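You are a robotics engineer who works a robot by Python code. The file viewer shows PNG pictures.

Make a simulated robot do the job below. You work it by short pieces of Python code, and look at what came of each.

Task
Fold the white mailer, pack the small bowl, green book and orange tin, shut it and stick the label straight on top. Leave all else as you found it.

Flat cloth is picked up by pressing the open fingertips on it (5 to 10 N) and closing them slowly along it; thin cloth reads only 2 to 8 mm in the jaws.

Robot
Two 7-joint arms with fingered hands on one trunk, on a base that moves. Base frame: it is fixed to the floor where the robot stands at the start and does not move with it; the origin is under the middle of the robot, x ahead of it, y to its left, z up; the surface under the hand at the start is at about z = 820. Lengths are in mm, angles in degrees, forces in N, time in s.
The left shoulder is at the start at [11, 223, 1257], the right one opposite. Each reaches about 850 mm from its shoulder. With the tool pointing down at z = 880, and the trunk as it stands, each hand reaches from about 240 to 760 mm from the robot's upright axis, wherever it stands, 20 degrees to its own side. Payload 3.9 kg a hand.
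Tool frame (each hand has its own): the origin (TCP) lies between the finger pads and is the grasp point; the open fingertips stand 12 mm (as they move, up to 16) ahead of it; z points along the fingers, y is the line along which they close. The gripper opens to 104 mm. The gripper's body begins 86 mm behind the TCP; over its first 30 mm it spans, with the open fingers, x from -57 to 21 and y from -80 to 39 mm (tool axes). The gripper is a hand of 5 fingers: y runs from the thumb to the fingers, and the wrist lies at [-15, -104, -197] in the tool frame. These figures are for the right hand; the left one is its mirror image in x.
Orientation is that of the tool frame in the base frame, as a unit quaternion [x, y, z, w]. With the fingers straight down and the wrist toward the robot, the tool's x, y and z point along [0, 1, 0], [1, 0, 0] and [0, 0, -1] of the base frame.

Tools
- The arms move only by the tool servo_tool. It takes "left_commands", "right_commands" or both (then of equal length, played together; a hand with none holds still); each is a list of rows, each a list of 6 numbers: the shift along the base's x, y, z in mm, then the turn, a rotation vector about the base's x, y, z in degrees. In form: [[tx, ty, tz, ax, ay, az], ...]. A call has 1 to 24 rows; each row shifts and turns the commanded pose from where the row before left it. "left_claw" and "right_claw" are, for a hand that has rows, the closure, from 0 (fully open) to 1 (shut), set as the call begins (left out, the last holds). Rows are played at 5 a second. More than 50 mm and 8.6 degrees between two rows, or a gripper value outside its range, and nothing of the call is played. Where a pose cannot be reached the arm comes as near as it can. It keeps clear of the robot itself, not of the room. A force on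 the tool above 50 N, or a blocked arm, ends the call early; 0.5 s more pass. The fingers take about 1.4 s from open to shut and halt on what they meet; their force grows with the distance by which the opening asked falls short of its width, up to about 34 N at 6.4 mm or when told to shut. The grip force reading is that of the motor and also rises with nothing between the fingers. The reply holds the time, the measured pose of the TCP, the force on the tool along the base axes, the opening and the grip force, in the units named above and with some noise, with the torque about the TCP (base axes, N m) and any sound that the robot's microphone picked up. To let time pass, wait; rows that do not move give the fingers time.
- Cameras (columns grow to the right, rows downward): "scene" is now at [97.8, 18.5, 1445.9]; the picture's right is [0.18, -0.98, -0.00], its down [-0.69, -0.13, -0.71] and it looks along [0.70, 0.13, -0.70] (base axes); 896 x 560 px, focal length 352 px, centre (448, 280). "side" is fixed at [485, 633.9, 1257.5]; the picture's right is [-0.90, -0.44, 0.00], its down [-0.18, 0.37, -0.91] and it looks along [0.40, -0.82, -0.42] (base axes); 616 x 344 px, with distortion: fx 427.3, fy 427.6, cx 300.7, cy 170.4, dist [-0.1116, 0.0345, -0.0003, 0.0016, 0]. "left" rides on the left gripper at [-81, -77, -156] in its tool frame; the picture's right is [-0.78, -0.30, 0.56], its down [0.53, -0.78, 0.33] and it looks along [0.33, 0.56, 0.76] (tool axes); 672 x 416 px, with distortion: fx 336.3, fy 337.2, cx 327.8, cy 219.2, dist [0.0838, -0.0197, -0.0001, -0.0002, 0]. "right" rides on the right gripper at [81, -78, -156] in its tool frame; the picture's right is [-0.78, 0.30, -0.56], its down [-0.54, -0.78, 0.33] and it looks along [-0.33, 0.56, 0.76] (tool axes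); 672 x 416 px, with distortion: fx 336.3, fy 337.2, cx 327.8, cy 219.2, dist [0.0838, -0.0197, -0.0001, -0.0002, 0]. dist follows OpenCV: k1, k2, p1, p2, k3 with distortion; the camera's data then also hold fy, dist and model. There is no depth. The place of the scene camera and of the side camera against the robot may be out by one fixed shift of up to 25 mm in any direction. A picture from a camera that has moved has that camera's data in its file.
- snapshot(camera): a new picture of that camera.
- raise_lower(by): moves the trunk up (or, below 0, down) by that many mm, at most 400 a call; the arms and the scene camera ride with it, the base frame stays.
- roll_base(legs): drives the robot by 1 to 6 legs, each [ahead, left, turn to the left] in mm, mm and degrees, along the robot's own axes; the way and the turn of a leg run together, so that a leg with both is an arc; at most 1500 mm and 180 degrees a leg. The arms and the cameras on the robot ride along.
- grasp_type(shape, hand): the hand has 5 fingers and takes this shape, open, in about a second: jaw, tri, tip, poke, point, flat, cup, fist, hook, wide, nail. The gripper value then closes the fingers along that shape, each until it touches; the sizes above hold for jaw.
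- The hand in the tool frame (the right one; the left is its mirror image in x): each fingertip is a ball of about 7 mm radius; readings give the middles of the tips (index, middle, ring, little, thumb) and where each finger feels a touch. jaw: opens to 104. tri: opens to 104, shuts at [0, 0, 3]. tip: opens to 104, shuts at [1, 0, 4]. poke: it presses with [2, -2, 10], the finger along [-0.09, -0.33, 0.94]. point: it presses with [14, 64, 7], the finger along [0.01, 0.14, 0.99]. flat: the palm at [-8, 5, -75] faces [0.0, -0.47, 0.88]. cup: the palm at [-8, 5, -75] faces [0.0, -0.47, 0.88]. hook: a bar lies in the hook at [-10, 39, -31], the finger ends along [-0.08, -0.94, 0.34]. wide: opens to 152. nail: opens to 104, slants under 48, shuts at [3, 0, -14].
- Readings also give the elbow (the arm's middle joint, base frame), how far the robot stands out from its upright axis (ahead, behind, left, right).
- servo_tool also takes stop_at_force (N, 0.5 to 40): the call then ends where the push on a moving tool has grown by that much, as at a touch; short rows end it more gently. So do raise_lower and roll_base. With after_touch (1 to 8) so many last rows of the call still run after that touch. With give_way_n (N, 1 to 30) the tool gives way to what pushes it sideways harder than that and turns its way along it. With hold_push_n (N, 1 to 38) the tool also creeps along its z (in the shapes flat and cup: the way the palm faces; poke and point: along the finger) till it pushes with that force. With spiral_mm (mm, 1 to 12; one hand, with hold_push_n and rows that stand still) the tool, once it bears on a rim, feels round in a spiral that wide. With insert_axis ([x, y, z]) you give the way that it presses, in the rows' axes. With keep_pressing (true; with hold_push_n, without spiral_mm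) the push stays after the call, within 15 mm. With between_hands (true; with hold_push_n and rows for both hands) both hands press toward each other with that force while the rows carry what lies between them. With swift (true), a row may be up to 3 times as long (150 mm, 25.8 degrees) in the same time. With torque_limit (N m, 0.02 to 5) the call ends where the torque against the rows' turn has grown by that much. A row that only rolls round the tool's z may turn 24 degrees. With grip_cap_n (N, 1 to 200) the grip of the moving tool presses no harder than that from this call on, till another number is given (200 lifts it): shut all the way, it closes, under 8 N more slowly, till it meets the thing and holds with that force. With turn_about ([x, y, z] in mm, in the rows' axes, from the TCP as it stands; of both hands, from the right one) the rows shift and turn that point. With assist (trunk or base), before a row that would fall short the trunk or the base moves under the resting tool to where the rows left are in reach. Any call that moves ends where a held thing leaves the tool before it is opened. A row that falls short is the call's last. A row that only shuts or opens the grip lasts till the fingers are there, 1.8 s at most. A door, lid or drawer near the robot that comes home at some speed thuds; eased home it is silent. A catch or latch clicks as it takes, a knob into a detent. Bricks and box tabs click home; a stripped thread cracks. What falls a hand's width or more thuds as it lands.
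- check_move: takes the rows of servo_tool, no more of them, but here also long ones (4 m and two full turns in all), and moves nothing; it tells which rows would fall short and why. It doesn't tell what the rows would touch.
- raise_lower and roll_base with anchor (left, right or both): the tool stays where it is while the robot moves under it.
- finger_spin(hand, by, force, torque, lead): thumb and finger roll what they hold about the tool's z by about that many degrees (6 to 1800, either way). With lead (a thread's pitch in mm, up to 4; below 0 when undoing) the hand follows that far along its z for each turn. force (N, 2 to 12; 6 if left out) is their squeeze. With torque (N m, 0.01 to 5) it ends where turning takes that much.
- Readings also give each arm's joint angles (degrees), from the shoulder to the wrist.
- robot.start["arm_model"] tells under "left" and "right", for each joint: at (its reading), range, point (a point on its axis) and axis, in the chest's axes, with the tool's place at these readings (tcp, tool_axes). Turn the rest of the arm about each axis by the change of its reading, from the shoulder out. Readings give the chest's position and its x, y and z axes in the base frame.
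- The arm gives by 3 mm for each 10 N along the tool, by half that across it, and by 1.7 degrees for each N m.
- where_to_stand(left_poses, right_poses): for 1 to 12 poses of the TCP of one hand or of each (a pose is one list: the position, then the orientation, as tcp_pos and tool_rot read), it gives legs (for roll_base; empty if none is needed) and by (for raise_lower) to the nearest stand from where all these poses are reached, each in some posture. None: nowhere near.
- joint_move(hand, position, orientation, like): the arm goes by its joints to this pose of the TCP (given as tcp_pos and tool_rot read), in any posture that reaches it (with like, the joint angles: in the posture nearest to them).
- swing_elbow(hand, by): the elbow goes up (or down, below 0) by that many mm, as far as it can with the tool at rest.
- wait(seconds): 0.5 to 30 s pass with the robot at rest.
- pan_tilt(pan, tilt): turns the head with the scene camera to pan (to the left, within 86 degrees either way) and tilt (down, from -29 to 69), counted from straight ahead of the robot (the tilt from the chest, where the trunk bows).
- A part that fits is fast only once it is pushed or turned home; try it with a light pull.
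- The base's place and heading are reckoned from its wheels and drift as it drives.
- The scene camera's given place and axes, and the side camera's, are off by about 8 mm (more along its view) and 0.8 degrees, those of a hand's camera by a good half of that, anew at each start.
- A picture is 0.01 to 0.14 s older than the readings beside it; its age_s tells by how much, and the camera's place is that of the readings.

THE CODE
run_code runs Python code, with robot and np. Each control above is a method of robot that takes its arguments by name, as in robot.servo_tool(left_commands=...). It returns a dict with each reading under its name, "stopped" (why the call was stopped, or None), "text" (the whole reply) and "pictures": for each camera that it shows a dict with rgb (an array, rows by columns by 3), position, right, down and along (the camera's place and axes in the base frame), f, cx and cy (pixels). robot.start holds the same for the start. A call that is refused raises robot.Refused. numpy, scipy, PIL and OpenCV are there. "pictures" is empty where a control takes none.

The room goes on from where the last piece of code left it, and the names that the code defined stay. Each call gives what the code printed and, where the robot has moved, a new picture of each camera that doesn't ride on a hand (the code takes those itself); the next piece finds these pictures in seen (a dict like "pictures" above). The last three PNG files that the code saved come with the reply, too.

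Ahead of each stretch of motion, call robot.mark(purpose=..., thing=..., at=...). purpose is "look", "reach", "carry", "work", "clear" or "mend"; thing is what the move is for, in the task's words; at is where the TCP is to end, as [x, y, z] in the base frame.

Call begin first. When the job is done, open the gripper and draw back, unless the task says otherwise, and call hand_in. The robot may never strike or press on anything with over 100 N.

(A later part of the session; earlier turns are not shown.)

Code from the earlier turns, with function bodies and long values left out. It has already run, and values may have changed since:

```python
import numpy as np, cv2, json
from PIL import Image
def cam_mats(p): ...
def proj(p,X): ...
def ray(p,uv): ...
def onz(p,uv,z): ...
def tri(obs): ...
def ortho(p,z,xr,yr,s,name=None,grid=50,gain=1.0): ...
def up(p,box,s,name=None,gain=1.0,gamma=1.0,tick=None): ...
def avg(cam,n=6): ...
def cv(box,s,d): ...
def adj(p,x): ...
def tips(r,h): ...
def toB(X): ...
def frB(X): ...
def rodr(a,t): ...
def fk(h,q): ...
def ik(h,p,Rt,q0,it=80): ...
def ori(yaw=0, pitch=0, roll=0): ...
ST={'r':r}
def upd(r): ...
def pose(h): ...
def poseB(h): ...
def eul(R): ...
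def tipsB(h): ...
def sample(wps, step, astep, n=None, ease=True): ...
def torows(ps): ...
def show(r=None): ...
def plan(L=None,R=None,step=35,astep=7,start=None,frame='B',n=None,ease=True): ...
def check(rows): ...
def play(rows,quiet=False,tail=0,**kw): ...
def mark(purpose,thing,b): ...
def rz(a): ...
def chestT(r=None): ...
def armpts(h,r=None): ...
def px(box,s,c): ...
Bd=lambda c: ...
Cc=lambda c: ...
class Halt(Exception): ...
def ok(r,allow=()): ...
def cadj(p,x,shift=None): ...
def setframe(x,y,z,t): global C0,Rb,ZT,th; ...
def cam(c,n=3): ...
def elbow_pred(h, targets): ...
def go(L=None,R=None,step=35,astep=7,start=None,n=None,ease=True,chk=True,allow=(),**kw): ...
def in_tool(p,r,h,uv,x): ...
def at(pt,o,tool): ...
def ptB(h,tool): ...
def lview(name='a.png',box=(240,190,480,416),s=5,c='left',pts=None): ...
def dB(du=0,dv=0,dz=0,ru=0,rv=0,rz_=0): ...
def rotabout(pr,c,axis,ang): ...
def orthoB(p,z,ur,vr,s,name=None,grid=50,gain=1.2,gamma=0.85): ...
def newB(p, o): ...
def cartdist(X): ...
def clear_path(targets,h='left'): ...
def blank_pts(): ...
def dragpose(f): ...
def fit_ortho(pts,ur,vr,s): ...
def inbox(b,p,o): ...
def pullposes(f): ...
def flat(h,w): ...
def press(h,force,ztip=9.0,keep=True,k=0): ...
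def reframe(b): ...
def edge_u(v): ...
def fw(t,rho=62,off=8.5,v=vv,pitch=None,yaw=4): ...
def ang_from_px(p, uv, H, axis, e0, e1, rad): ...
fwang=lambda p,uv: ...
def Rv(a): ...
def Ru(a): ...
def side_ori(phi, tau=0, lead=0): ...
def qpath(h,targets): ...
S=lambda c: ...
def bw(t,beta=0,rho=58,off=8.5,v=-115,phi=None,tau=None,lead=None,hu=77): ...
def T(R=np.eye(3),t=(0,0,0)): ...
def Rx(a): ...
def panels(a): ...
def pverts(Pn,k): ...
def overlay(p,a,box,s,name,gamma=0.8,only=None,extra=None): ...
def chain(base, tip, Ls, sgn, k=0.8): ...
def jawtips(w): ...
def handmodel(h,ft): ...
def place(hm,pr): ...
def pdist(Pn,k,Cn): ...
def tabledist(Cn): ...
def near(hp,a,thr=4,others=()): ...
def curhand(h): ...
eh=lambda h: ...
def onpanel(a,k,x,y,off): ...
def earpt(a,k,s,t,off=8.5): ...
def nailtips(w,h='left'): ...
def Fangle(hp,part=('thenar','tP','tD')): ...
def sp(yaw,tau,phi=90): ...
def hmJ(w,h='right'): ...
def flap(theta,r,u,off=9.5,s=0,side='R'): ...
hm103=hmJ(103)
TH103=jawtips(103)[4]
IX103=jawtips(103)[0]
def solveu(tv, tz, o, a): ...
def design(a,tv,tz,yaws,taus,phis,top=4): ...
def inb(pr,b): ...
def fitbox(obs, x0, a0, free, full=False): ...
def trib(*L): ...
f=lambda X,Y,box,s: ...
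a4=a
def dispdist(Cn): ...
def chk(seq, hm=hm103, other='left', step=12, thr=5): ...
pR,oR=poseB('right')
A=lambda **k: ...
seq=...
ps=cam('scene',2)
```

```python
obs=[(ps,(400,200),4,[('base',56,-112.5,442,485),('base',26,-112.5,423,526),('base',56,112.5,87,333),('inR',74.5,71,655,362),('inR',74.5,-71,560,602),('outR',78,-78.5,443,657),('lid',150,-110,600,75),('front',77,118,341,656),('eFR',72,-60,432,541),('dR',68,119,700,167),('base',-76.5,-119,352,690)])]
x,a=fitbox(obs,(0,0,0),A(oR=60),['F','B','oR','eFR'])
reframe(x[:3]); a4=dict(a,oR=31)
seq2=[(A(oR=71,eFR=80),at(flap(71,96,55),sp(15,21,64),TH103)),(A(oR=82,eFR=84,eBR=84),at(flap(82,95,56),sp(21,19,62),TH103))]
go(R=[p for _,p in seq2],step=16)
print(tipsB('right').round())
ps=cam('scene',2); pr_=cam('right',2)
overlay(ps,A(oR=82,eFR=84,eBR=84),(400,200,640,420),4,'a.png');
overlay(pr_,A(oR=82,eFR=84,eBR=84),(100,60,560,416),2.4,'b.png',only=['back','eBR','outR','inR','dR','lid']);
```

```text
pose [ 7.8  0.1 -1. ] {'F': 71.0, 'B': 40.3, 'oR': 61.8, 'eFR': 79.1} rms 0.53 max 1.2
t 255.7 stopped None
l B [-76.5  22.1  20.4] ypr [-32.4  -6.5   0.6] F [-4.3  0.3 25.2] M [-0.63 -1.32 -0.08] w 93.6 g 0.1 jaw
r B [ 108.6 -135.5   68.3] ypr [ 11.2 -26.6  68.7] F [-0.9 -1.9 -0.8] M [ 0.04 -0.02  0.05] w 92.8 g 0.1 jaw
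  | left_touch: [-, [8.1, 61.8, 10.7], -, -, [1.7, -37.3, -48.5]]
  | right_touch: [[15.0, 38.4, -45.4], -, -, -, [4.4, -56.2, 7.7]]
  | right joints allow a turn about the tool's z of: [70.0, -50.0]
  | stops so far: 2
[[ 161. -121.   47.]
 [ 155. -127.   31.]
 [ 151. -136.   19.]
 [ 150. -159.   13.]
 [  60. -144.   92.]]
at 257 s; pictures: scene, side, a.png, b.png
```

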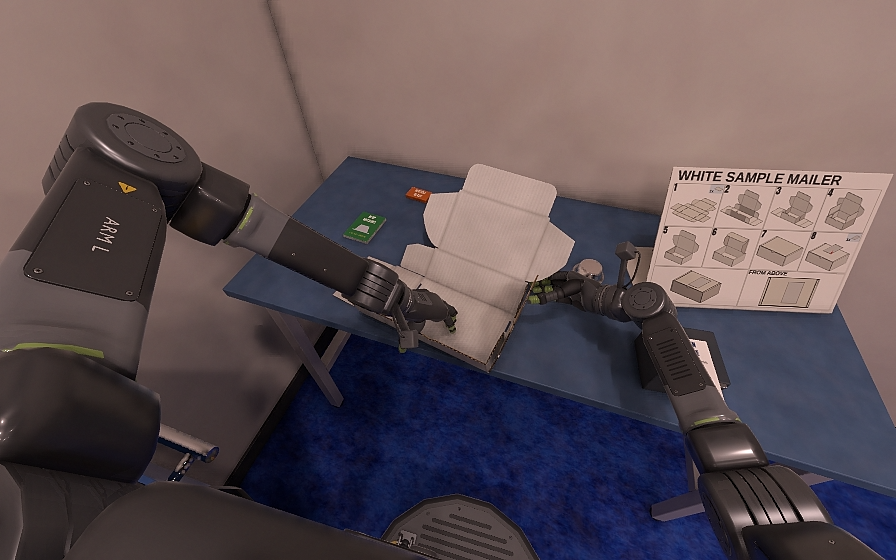

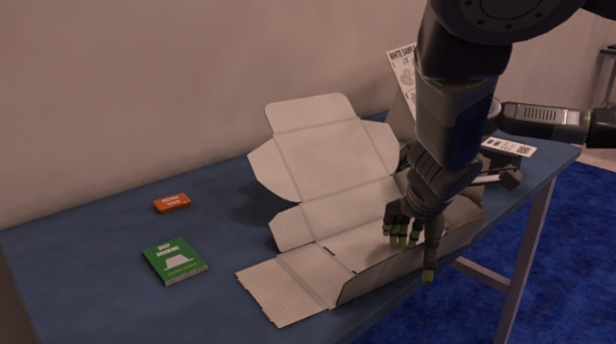

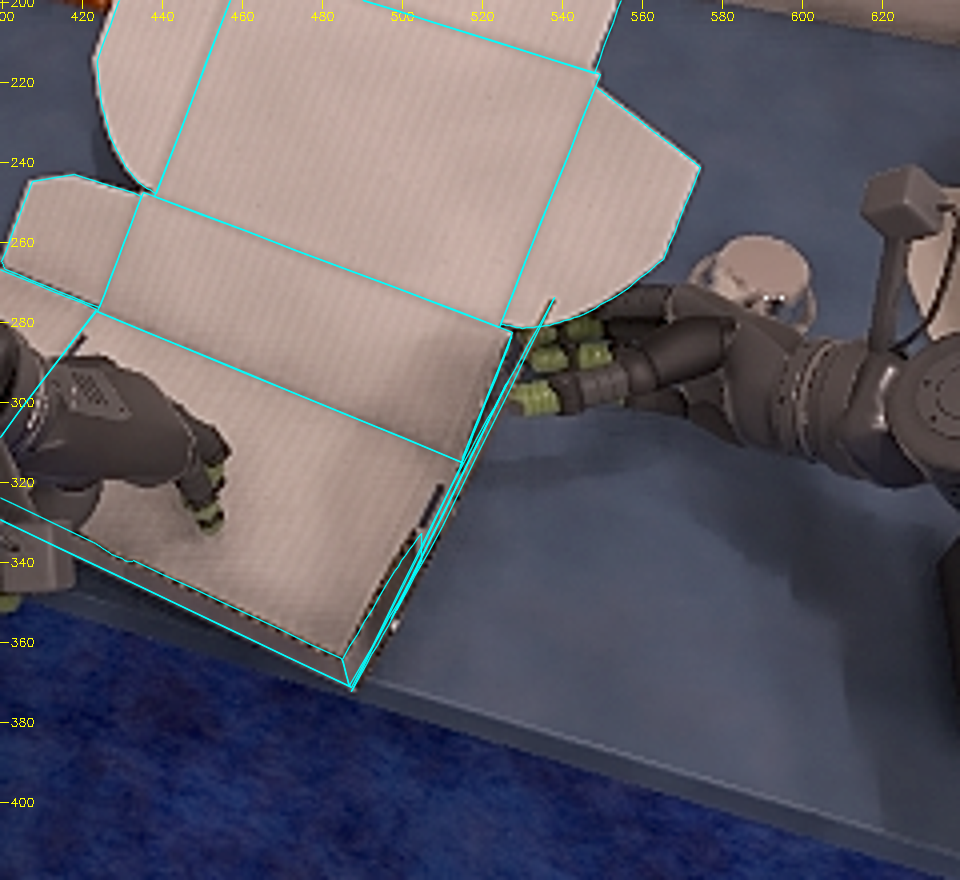

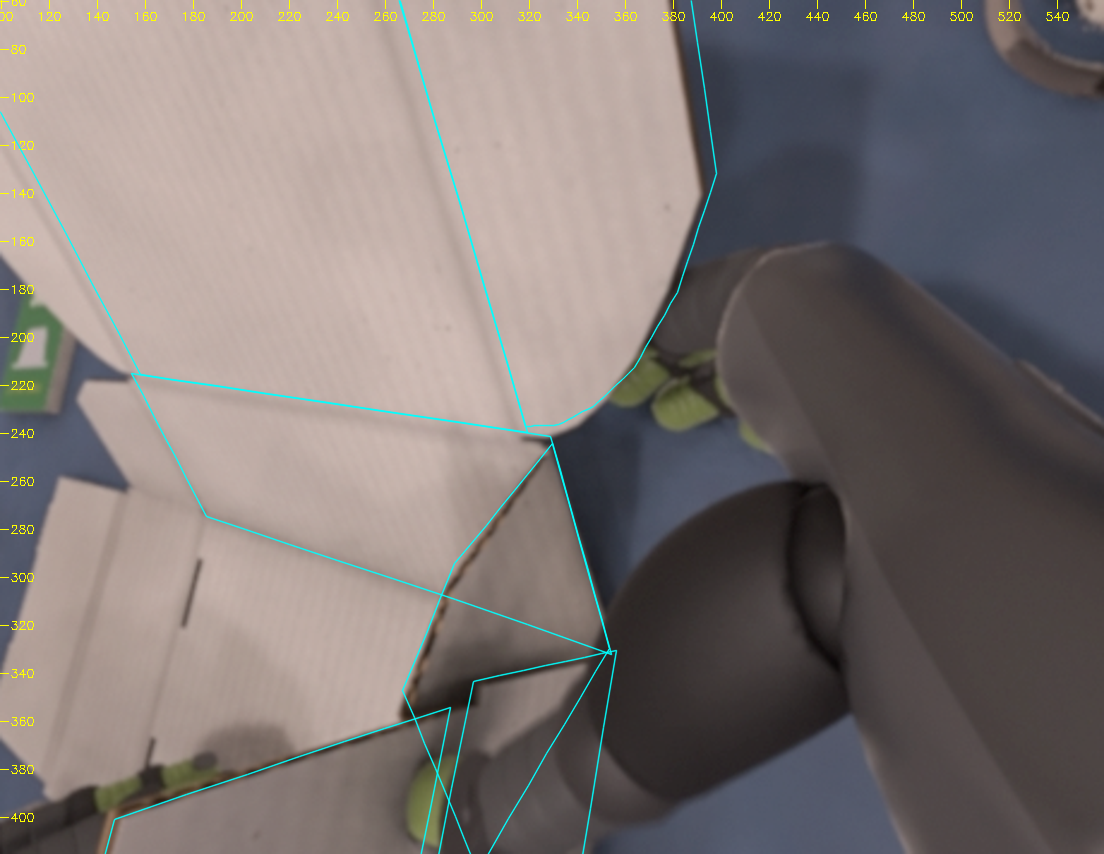

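```python
def kpose(B_,th_,r_,o,s_=0):
    t=flap(th_,r_,0,9.5,s_); u_=solveu(t[1],t[2],o,dict(B=B_)); return at((u_,t[1],t[2]),o,TH103)
seq3=[(A(oR=82,eFR=84,eBR=84),poseB('right'))]+[(A(B=B_,oR=th_,eFR=85,eBR=85,F=F_),kpose(B_,th_,r_,o_)) for B_,th_,r_,o_,F_ in [(52,83,102,sp(24,18,61),76),(66,84,108,sp(25,16,61),80),(80,85,112,sp(24,14,62),85)]]
for a_,pr in seq3: print(pr[0].round(),(pr[0]+pr[1]@IX103).round(),(pr[0]+pr[1]@TH103).round())
chk(seq3,thr=3)
pL,oL=poseB('left'); cL=tipsB('left')[1]
Lw=[rotabout((pL,oL),cL,(0,0,1),-d_) for d_ in (5,10,14)]
check(plan(L=Lw,R=[p for _,p in seq3[1:]],step=10))
```

```text
[ 109. -136.   68.] [ 160. -120.   46.] [  56. -144.   94.]
[  80. -130.   75.] [ 130. -112.   52.] [  28. -141.  101.]
[  63. -127.   81.] [ 112. -108.   58.] [  12. -140.  107.]
[  49. -126.   85.] [  99. -106.   64.] [  -2. -139.  112.]
[  99. -134.   70.] dR:{iP: -3, iM: -3} inR:{tD: 2} 
[  89. -132.   73.] dR:{iP: -2, iM: -3, iD: 1} inR:{tD: 1} 
[  80. -130.   75.] back:{iD: 0} eBR:{iD: 0} dR:{iP: 0, iM: -2, iD: -1} inR:{tD: 1} 
[  71. -129.   78.] back:{iM: 2, iD: 0} eBR:{iM: 2, iD: 0} dR:{iP: 1, iM: 0, iD: 1} inR:{tD: 0} 
[  63. -127.   81.] back:{iM: 1, iD: 0, mD: 2} eBR:{iM: 1, iD: 0} dR:{iP: 2, iM: 1, iD: 3} inR:{tD: 1} 
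[  56. -126.   83.] back:{iM: 1, iD: 1, mD: 1, rD: 2} eBR:{iM: 1, iD: 1, mD: 3, rD: 2} inR:{tD: 0} 
[  49. -126.   85.] back:{iM: 2, iD: 2, mD: 0, rD: -1} eBR:{iM: 2, iD: 2, mD: 2, rD: -1} outR:{rD: 3} inR:{tD: 0} 
CHECK: every row is in reach
left fingertips at the last pose, as now bent (base frame): [[578.0, 15.0, 816.0], [594.0, 19.0, 815.0], [611.0, 23.0, 819.0], [626.0, 25.0, 838.0], [556.0, 131.0, 838.0]]
right fingertips at the last pose, as now bent (base frame): [[648.0, -136.0, 884.0], [640.0, -138.0, 869.0], [632.0, -145.0, 857.0], [619.0, -164.0, 849.0], [546.0, -115.0, 932.0]]
at 259 s; pictures: scene, side
```

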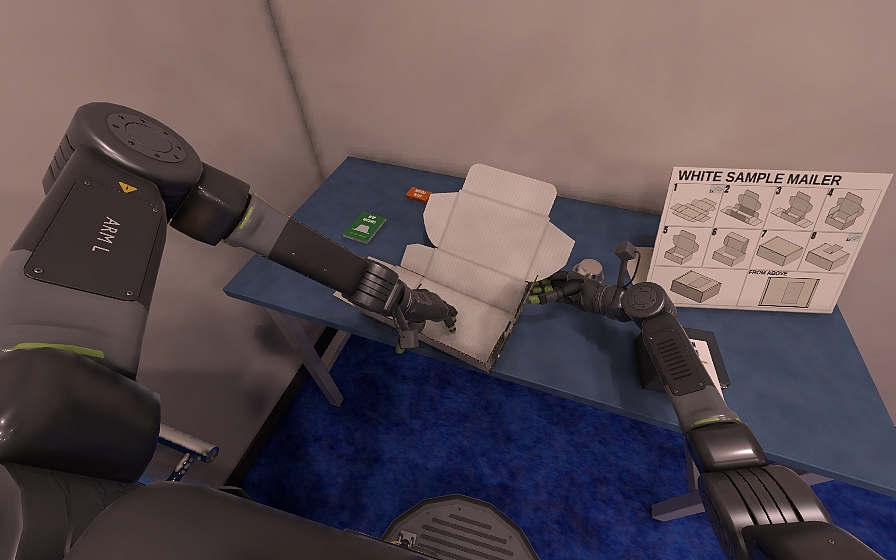

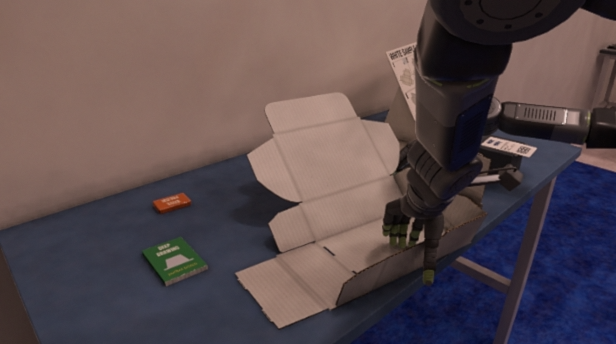

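```python
mark('work','white mailer (hold front and back walls upright)',seq3[-1][1][0])
go(L=Lw,R=[p for _,p in seq3[1:]],step=10)
print(tipsB('right').round(),tipsB('left').round())
ps=cam('scene',2); pd=cam('side',2)
a5=A(B=80,F=85,oR=85,eFR=85,eBR=85)
overlay(ps,a5,(380,160,620,400),4,'a.png');
overlay(pd,a5,(230,50,520,344),3.3,'b.png');
```

```text
t 261.3 stopped None
l B [-68.4  33.6  20.4] ypr [-46.1  -6.1   0.8] F [-3.7  1.6 25.5] M [-0.92 -1.14  0.01] w 94.1 g 0.0 jaw
r B [  47.9 -124.1   84.7] ypr [ 16.6 -26.9  74.2] F [ 2.4 -0.9 -1.1] M [-0.03 -0.01 -0.01] w 89.2 g 0.0 jaw
  | left_touch: [-, [8.5, 61.4, 11.4], -, -, [4.3, -37.4, -52.4]]
  | right_touch: [[5.1, 50.8, 4.2], [-12.1, 53.8, 6.3], [-27.0, 55.5, 4.0], -, [4.5, -53.7, 6.8]]
  | left joints allow a turn about the tool's z of: [0.0, 0.0]
  | right joints allow a turn about the tool's z of: [100.0, -70.0]
  | stops so far: 2
[[  97. -105.   64.]
 [  95. -109.   47.]
 [  90. -119.   35.]
 [  88. -141.   27.]
 [  -0. -137.  111.]] [[ -31.  -12.   11.]
 [ -19.    1.   11.]
 [  -8.   11.   14.]
 [   4.   21.   34.]
 [-108.   75.   25.]]
at 262 s; pictures: scene, side, a.png, b.png
```

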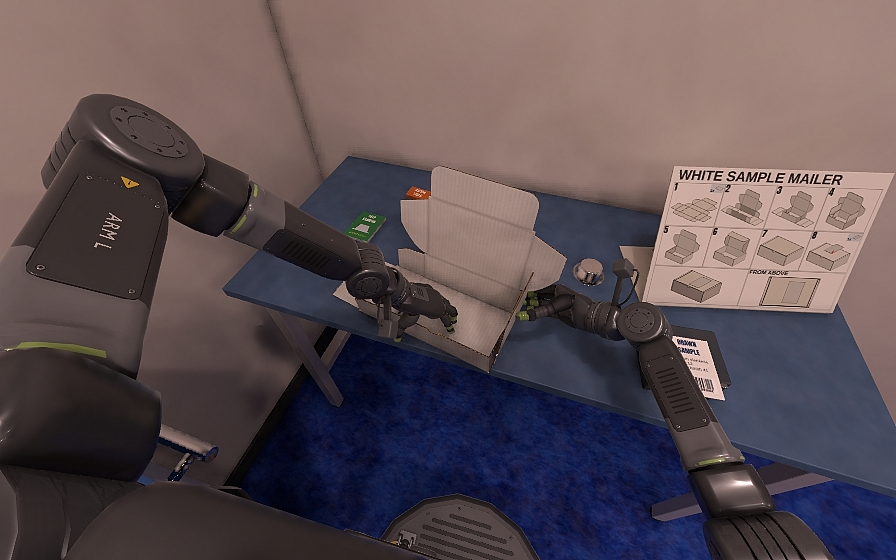

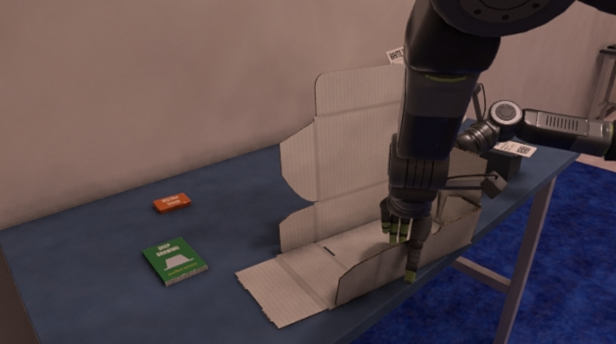

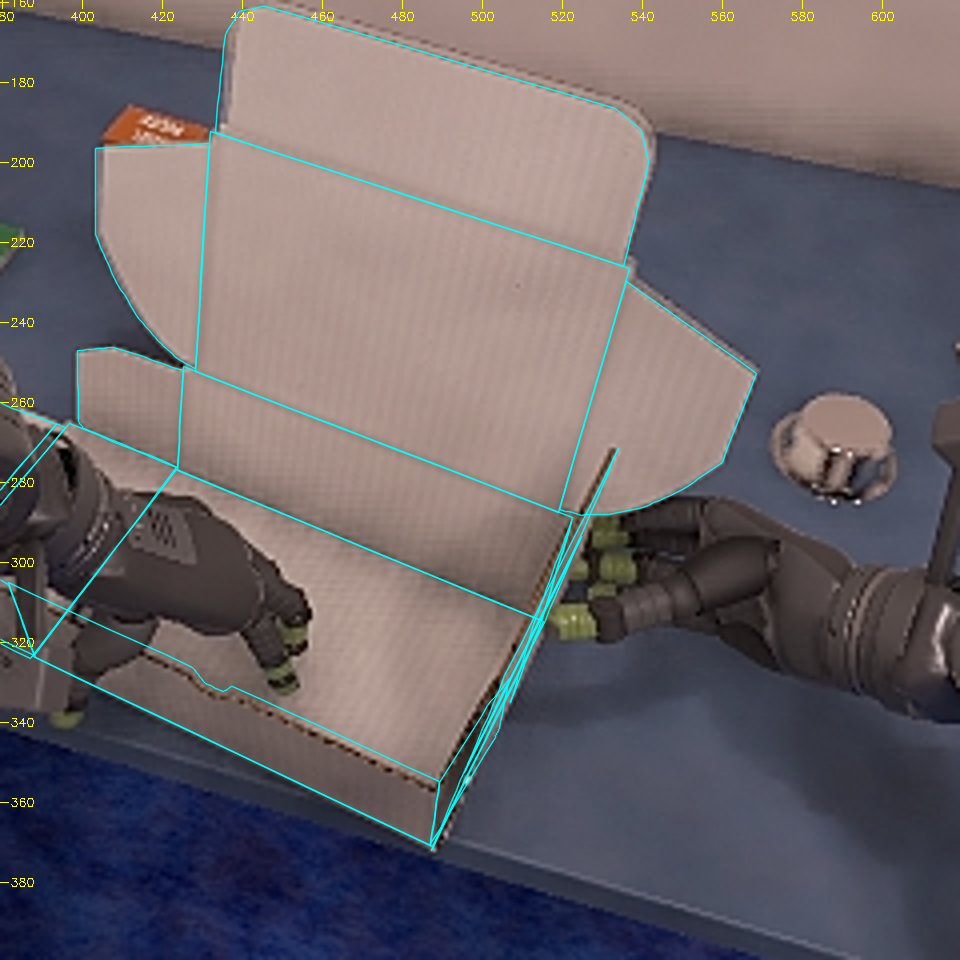

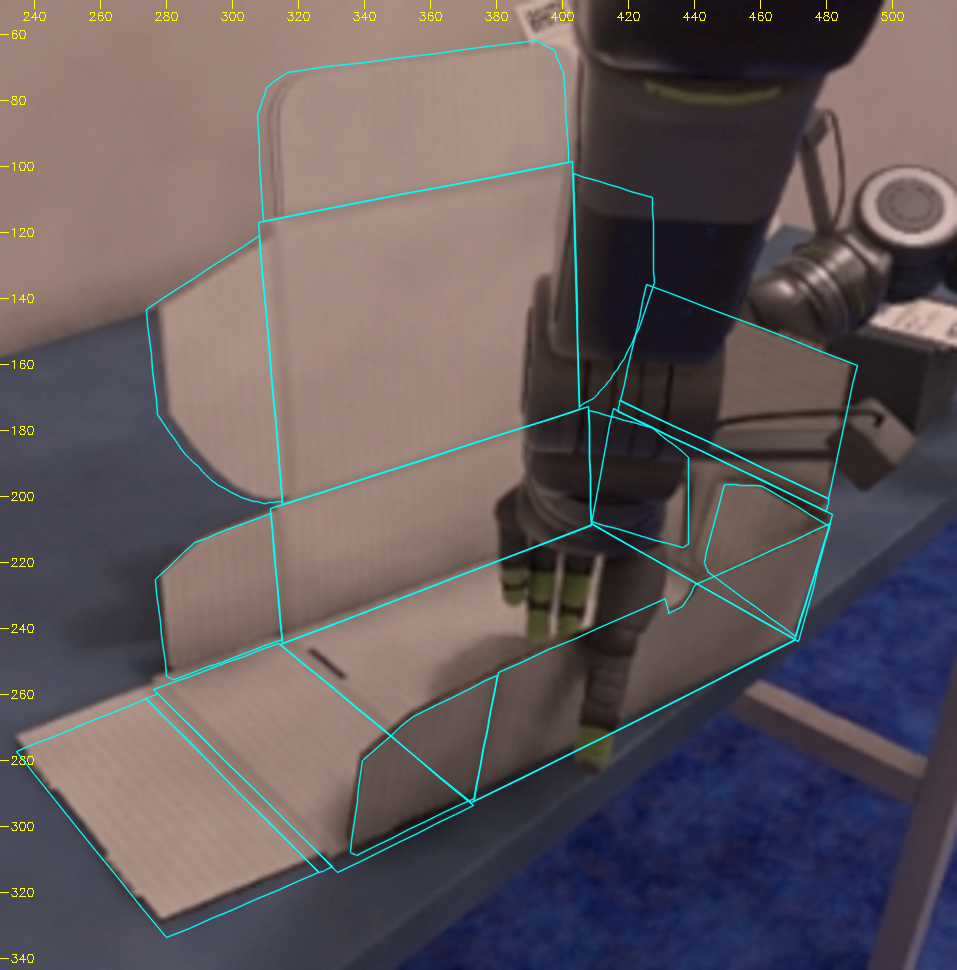

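```python
A5=lambda **k:dict(dict(B=87,F=88,oR=90,eFR=90,eBR=90),**k)
seq4=[(a5,poseB('right'))]+[(A5(sR=s_),kpose(87,90,r_,o_,s_)) for s_,r_,o_ in [(0,113,sp(24,13,63)),(22,114,sp(22,13,62)),(45,115,sp(19,13,62)),(67,116,sp(15,14,63)),(88,117,sp(12,15,66))]]
for a_,pr in seq4: print(pr[0].round(),(pr[0]+pr[1]@IX103).round(),(pr[0]+pr[1]@TH103).round())
chk(seq4,thr=4)
pL,oL=poseB('left'); cL=tipsB('left')[1]
mark('work','white mailer (roll right side wall over the ears)',seq4[-1][1][0])
go(L=[rotabout((pL,oL),cL,(0,0,1),-5)],R=[seq4[1][1]],step=6,tail=1)
ps=cam('scene',2); pl=cam('left',2)
overlay(ps,A5(),(380,160,620,400),4,'a.png');
overlay(pl,A5(),(200,0,560,260),3,'b.png',only=['eFR','eBR','outR','stripR','inR','front','back']);
```

```text
[  48. -124.   85.] [  98. -104.   63.] [  -3. -137.  111.]
[  46. -115.   88.] [ 96. -95.  67.] [  -5. -129.  114.]
[  47. -103.   90.] [ 97. -85.  68.] [  -4. -115.  116.]
[ 47. -91.  85.] [ 99. -75.  64.] [  -4. -100.  112.]
[ 47. -83.  77.] [100. -71.  56.] [ -5. -88. 103.]
[ 45. -78.  67.] [ 99. -68.  49.] [ -9. -81.  90.]
[  46. -115.   88.] back:{mD: 3, rD: 0} eBR:{rD: 2} outR:{rD: 3} inR:{tD: 1} 
[  46. -109.   89.] back:{mD: 4, rD: 0} eBR:{rD: 3} outR:{lD: 4} inR:{tD: 0} 
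[  47. -103.   90.] back:{mD: 4, rM: 4, rD: 0, lD: 1} eBR:{rM: 4, rD: 4, lD: 1} outR:{lD: 1} inR:{tD: 1} 
[ 47. -97.  88.] back:{rM: 4, rD: 1, lD: 0} eBR:{rM: 4, lD: 0} dR:{palm: 4} outR:{lD: 0} inR:{tD: 0} 
[ 47. -91.  85.] back:{rM: 4, rD: 1, lD: 0} eBR:{lD: 2} dR:{palm: 1} outR:{lD: 2} inR:{tD: 0} 
[ 47. -83.  77.] back:{rP: 4, rM: 2, rD: 2, lD: 0} eBR:{rP: 4, rM: 2, lD: 3} dR:{iP: 3, palm: -1} outR:{rP: 4, rM: 3, lM: 4, lD: 3} inR:{tD: 0} 
[ 45. -78.  67.] back:{iP: 0, iM: 3, rP: 1, rM: 1, rD: 3, lM: 3, lD: 0} eBR:{iP: 0, rP: 1, rM: 1, lM: 3, lD: 3} dR:{iP: 2, palm: 1} outR:{iP: 2, rP: 0, rM: 0, lM: 3, lD: 3} inR:{tD: 1} 
t 263.9 stopped None
l B [-67.3  38.3  21.8] ypr [-50.7  -6.5   1.2] F [-0.8  0.8 24.1] M [-0.94 -1.04  0.1 ] w 101.8 g 0.0 jaw
r B [  46.9 -116.3   88.6] ypr [ 17.2 -26.2  75.2] F [ 0.7 -2.2  0.2] M [ 0.05 -0.02  0.02] w 88.4 g 0.0 jaw
  | left_touch: [-, [6.8, 63.4, 10.7], -, -, [4.2, -34.6, -54.3]]
  | right_touch: [[4.5, 43.8, 7.1], -, -, -, [2.8, -52.7, 6.9]]
  | left joints allow a turn about the tool's z of: [0.0, 0.0]
  | right joints allow a turn about the tool's z of: [100.0, -70.0]
  | stops so far: 2
at 265 s; pictures: scene, side, a.png, b.png
```

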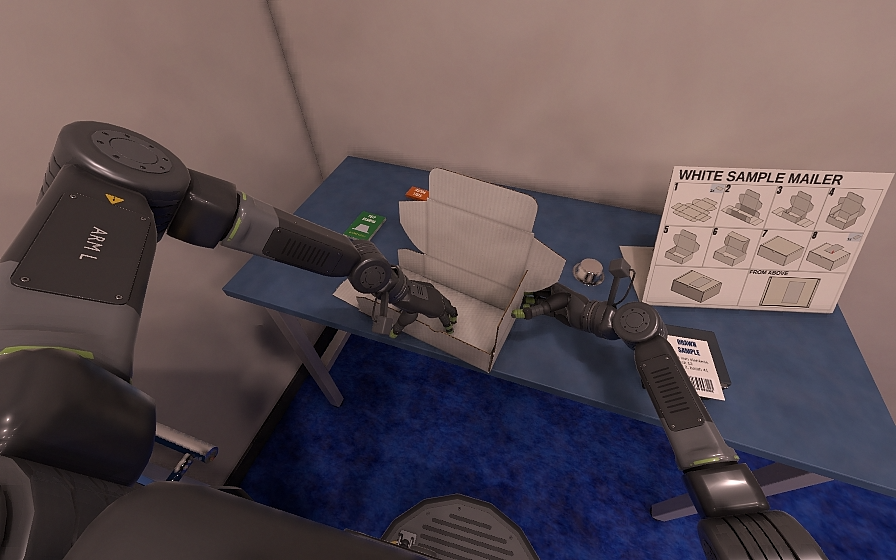

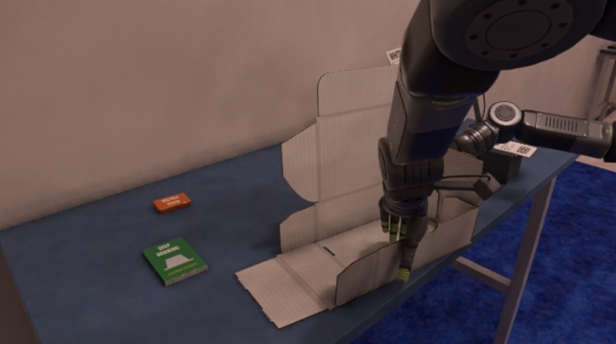

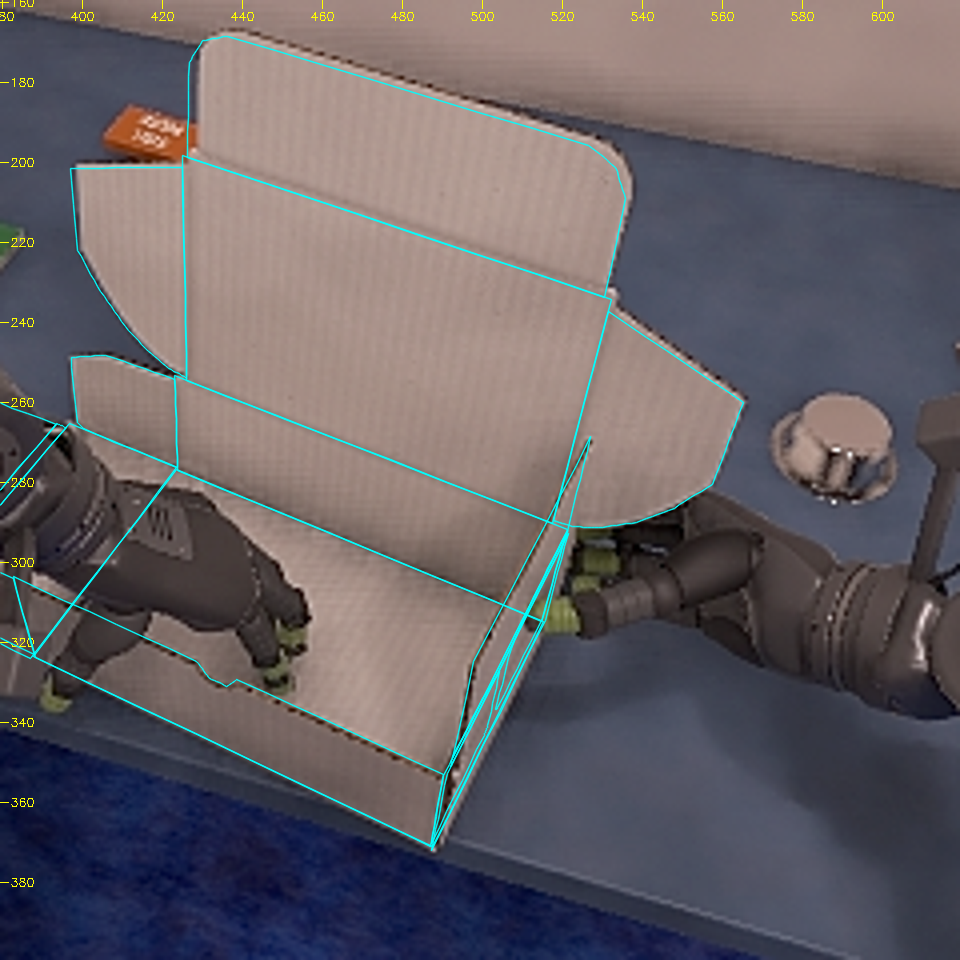

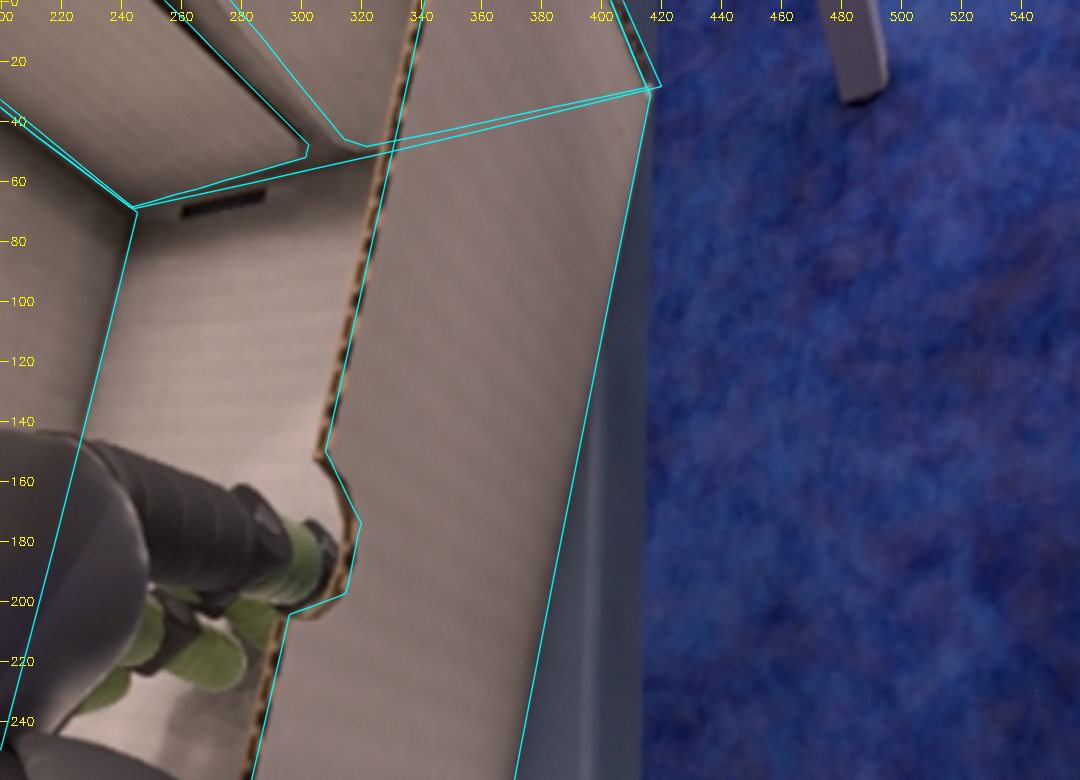

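```python
print(ST['r']['right_fingertips'])
W=[(p+[-1.5,0,0],o) for _,(p,o) in seq4[2:4]]
go(R=W,step=6,tail=2)
ps=cam('scene',2); pd=cam('side',2)
overlay(ps,A5(sR=45),(420,220,600,390),5.4,'a.png');
overlay(pd,A5(sR=45),(380,110,540,270),5.4,'b.png');
```

```text
[[6.2, 48.7, 4.5], [-10.7, 59.4, 3.9], [-27.4, 59.3, 0.5], [-42.5, 56.4, -17.1], [0.6, -55.2, 1.7]]
t 269.2 stopped None
l B [-65.3  36.6  20.2] ypr [-50.7  -6.5   1.2] F [-0.7  0.4 23.2] M [-1.   -1.11  0.11] w 92.1 g 0.0 jaw
r B [ 45.2 -92.4  86.4] ypr [ 12.7 -27.3  75.6] F [ 1.1 -5.   0.8] M [0.09 0.08 0.18] w 90.5 g 0.1 jaw
  | left_mean force: [0.76, 0.5, 23.39]
  | left_touch: [-, [7.1, 62.3, 11.0], -, -, [3.7, -37.3, -53.0]]
  | right_mean force: [-1.67, -5.68, 0.26]
  | right_touch: [-, -, -, [-44.9, 50.6, -21.5], [0.4, -54.0, 5.7]]
  | right joints allow a turn about the tool's z of: [100.0, -80.0]
  | stops so far: 2
at 270 s; pictures: scene, side, a.png, b.png
```

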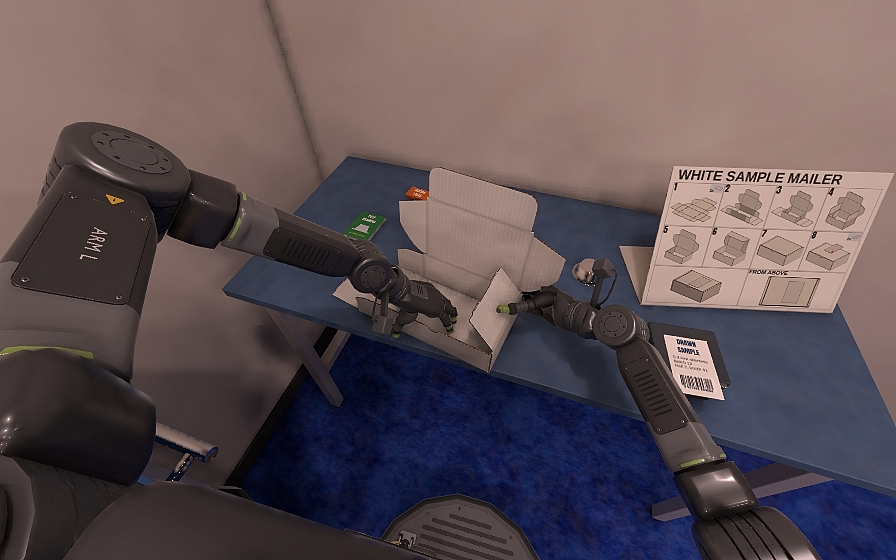

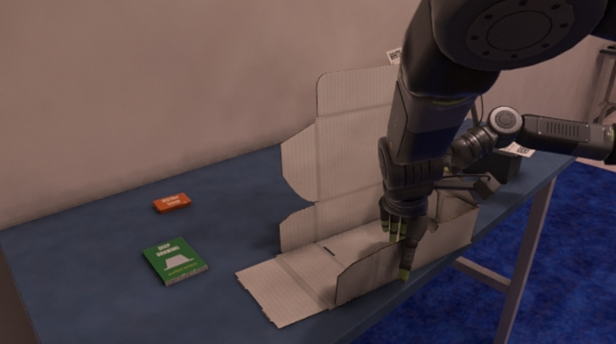

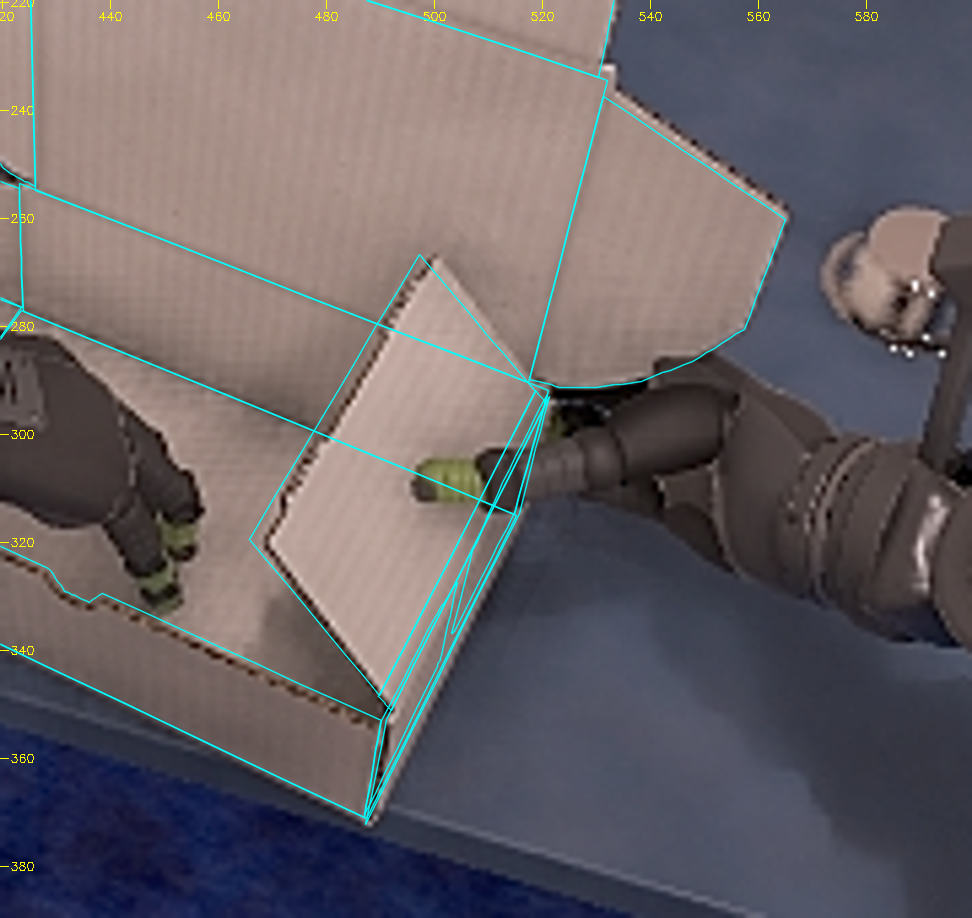

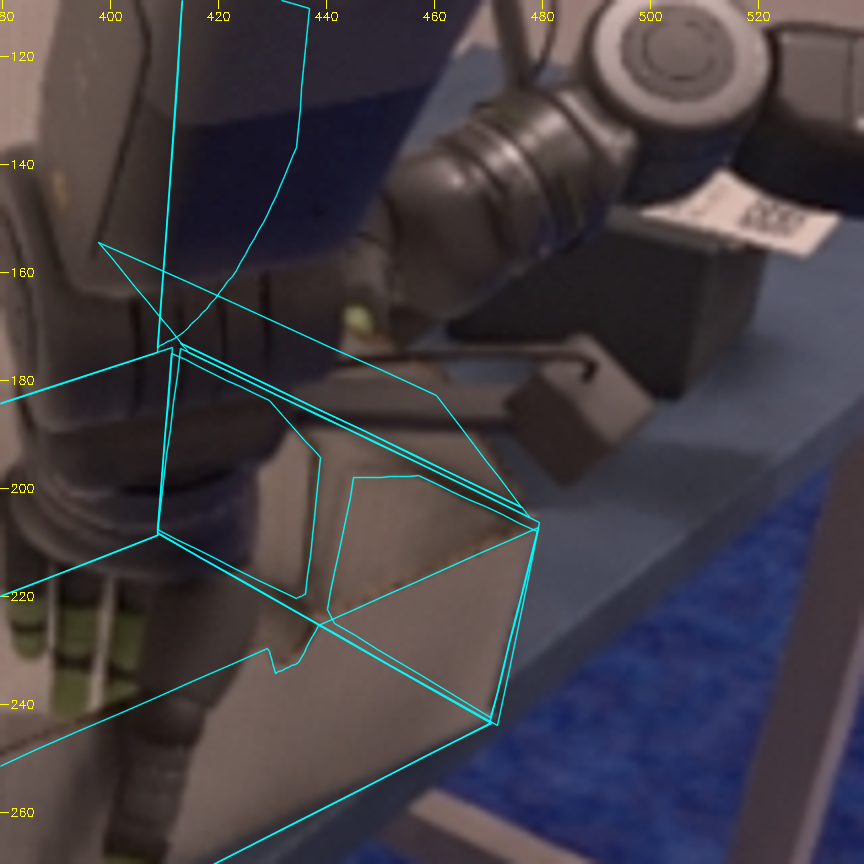

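```python
W=[(p+[-1.5,1,-1],o) for _,(p,o) in seq4[4:]]
go(R=W,step=6,tail=2)
print(tipsB('right').round())
ps=cam('scene',2); pd=cam('side',2)
overlay(ps,A5(sR=88),(420,220,600,390),5.4,'a.png');
Image.fromarray(up(pd,(380,110,540,270),5.4,gamma=0.7,tick=20)).save('b.png')
```

```text
t 274.4 stopped None
l B [-65.3  36.6  20.3] ypr [-50.7  -6.5   1.2] F [-0.9  0.7 24.1] M [-1.   -1.12  0.1 ] w 92.2 g 0.1 jaw
r B [ 46.3 -78.7  68.8] ypr [  5.2 -22.6  73.6] F [ 4.8 -5.8  4. ] M [-0.15 -0.14  0.18] w 93.7 g 0.1 jaw
  | left_mean force: [0.93, 0.59, 24.02]
  | left_touch: [-, [7.6, 62.1, 12.0], -, -, [3.3, -37.0, -52.9]]
  | right_mean force: [0.99, -7.56, 4.12]
  | right_touch: [-, -, -, [-44.7, 42.9, -33.5], [-3.7, -54.2, 4.4]]
  | right joints allow a turn about the tool's z of: [110.0, -10.0]
  | stops so far: 2
[[ 102.  -69.   51.]
 [  97.  -73.   35.]
 [  91.  -82.   22.]
 [  91. -107.   14.]
 [  -5.  -81.   91.]]
at 275 s; pictures: scene, side, a.png, b.png
```

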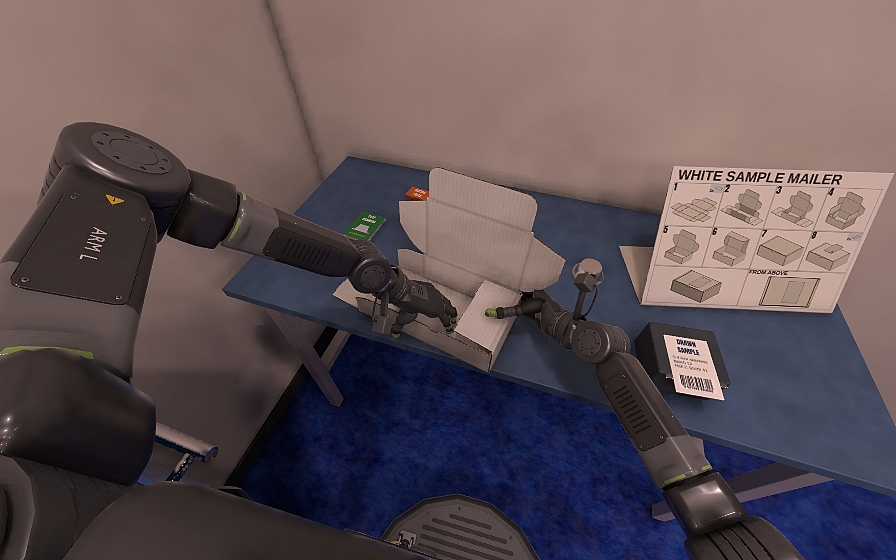

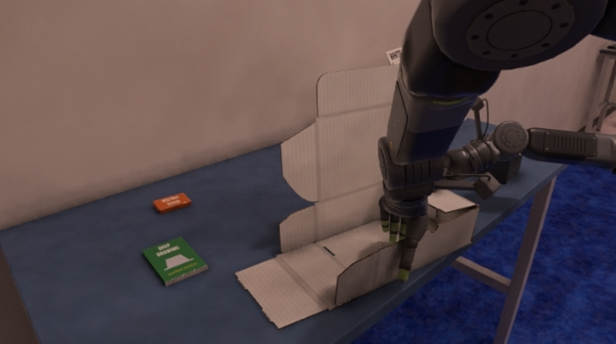

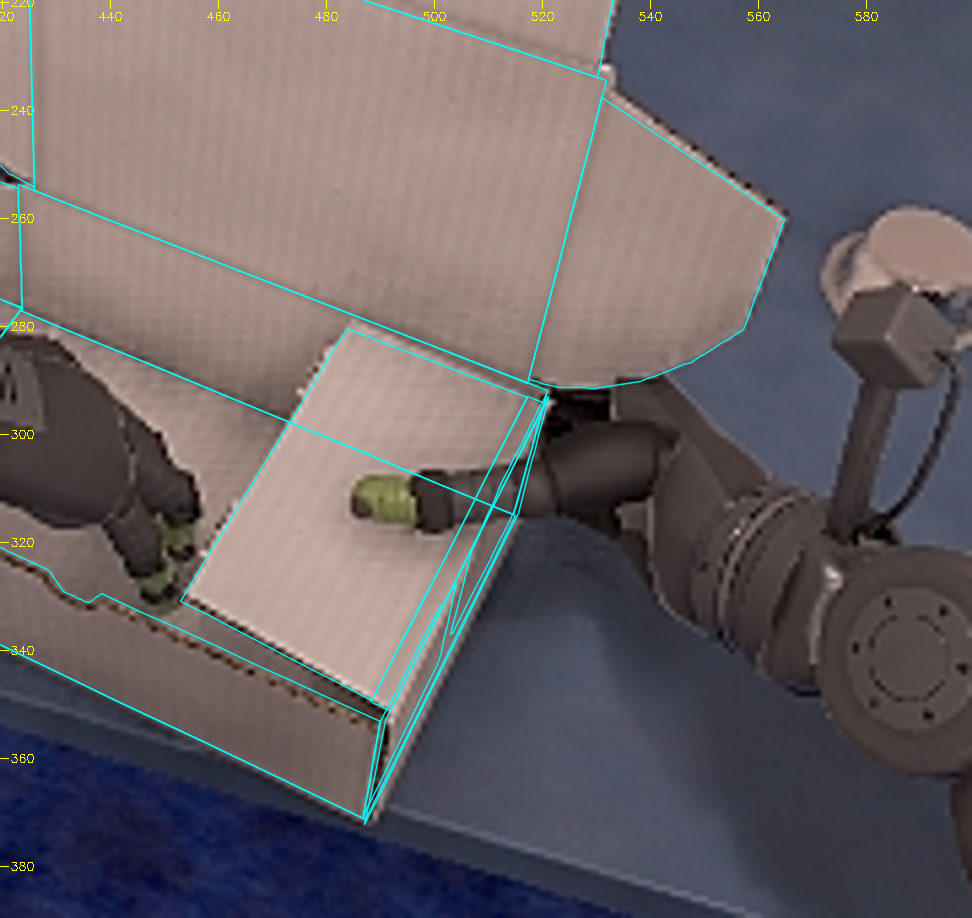

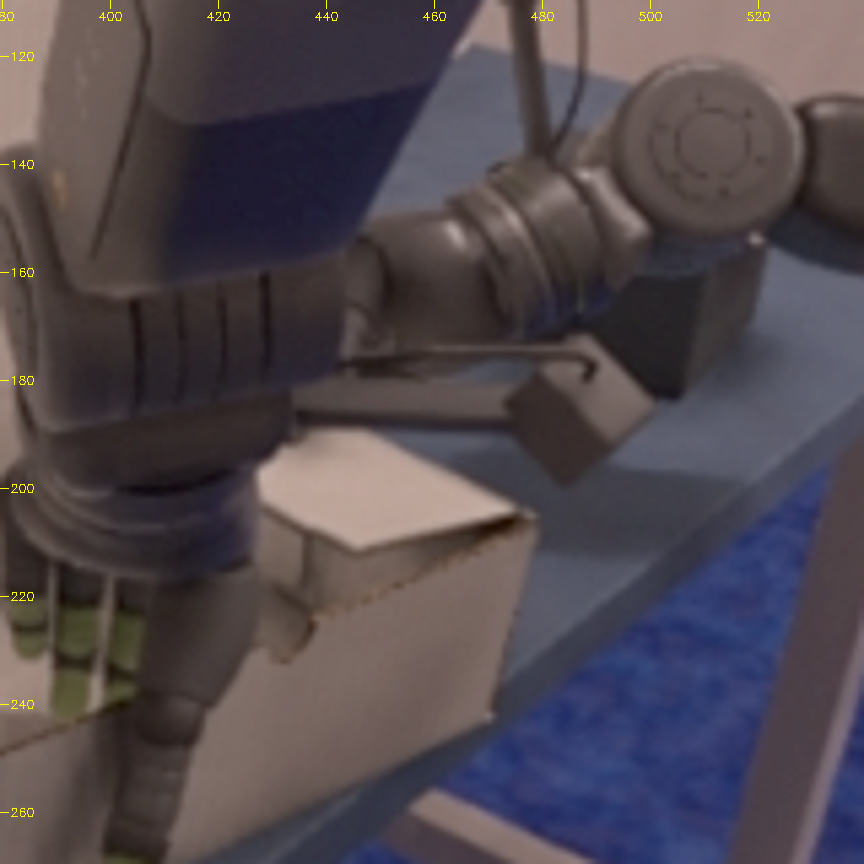

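```python
pR,oR=poseB('right'); tR=tipsB('right')[4]; ftR=np.array(ST['r']['right_fingertips']); print(ftR.tolist())
hmRc=handmodel('right',ftR)
oP=sp(10,13,73); PIN=at((-5,-81,81),oP,ftR[4])
for z_ in (85,81,78):
    pr=at((-5,-81,z_),oP,ftR[4]); print(z_,near(place(hmRc,pr),A5(sR=100),thr=5))
hpR=place(hmRc,PIN)
def innerpt(T_,r_,u_,off=9,side='R'):
    s_=min(T_,105); a={'o'+side:90,'s'+side:s_,'i'+side:T_-s_}
    return onpanel(a,'in'+side,r_,u_*(1 if side=='R' else -1),off),a
def clr(hp,a,skip,other):
    Cn,Rr,Nm=hp; Pn=panels(dict(A5(),**a)); m=np.array([n not in skip for n in Nm])
    c={k:(pdist(Pn,k,Cn)-Rr).min() for k in ('base','front','back','lid')}; c['in']=(pdist(Pn,'inR',Cn)-Rr)[m].min()+4
    c['hand']=(np.linalg.norm(Cn[:,None]-other[0][None],axis=2)-Rr[:,None]-other[1][None]).min()
    return c
res=[]
for w_ in (103,60):
  hm=hmJ(w_,'left'); ix=jawtips(w_)[0]*[-1,1,1]
  for yaw in (-80,-65,-50,-35):
    for lean in (10,22,34,45):
      for u_ in (-45,-20,5,25):
        for r_ in (42,52):
          worst=99;cc=None
          for T_,f in ((140,0.5),(180,1)):
            t,a=innerpt(T_,r_,u_); o=Ru(-lean*f)@ori(yaw,0,0); c=clr(place(hm,at(t,o,ix)),a,('iD','mD'),hpR)
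            if min(c.values())<worst: worst=min(c.values()); cc=c
          res.append((round(worst,1),w_,yaw,lean,u_,r_,{k:round(v) for k,v in cc.items()}))
res.sort(key=lambda x:-x[0])
for r_ in res[:10]: print(r_)
print((Ru(-30)@ori(0,0,0))[:,2])
```

```text
[[6.0, 59.2, 3.2], [-10.7, 59.4, 3.9], [-27.4, 59.3, 0.5], [-42.2, 59.4, -21.6], [1.3, -56.3, 1.8]]
85 back:{iP: 3, rP: 4, rM: 4} eBR:{iP: 3, rP: 4, rM: 4} dR:{iP: 3, palm: 2} outR:{rP: 5, rM: 5, tP: 3} stripR:{tP: 2, tD: 5} inR:{tP: 3, tD: 4}
81 back:{iP: 4, rP: 4, rM: 4} eBR:{iP: 4, rP: 4, rM: 4} dR:{palm: 5} outR:{rP: 5, rM: 5, tP: -1} stripR:{tP: -1, tD: 2} inR:{tP: -1, tD: 0}
78 back:{iP: 4, rP: 5, rM: 5} eBR:{iP: 4, rP: 5, rM: 5} outR:{rP: 5, rM: 5, tP: -4} stripR:{tP: -4, tD: -1} inR:{tP: -4, tD: -3} table:lD 3
(np.float64(9.6), 103, -50, 22, -45, 42, {'base': 21, 'front': 10, 'back': 79, 'lid': 83, 'in': 15, 'hand': 15})
(np.float64(8.7), 103, -35, 10, -45, 42, {'base': 23, 'front': 9, 'back': 89, 'lid': 91, 'in': 11, 'hand': 15})
(np.float64(8.6), 103, -50, 10, -45, 52, {'base': 13, 'front': 10, 'back': 79, 'lid': 83, 'in': 12, 'hand': 9})
(np.float64(7.5), 60, -35, 22, -45, 52, {'base': 9, 'front': 8, 'back': 80, 'lid': 83, 'in': 8, 'hand': 12})
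(np.float64(7.5), 60, -35, 22, 25, 42, {'base': 8, 'front': 26, 'back': 11, 'lid': 13, 'in': 8, 'hand': 13})
(np.float64(7.0), 103, -35, 22, -45, 42, {'base': 19, 'front': 7, 'back': 88, 'lid': 93, 'in': 14, 'hand': 24})
(np.float64(6.5), 103, -35, 10, -45, 52, {'base': 13, 'front': 7, 'back': 88, 'lid': 93, 'in': 11, 'hand': 19})
(np.float64(5.3), 103, -50, 22, -45, 52, {'base': 11, 'front': 5, 'back': 78, 'lid': 85, 'in': 15, 'hand': 21})
(np.float64(5.3), 60, -35, 22, -45, 42, {'base': 19, 'front': 10, 'back': 81, 'lid': 82, 'in': 8, 'hand': 5})
(np.float64(4.9), 103, -35, 10, -20, 52, {'base': 13, 'front': 6, 'back': 63, 'lid': 68, 'in': 11, 'hand': 5})
[ 0.        -0.5       -0.8660254]
at 275 s; pictures: none, as the robot has not moved
```

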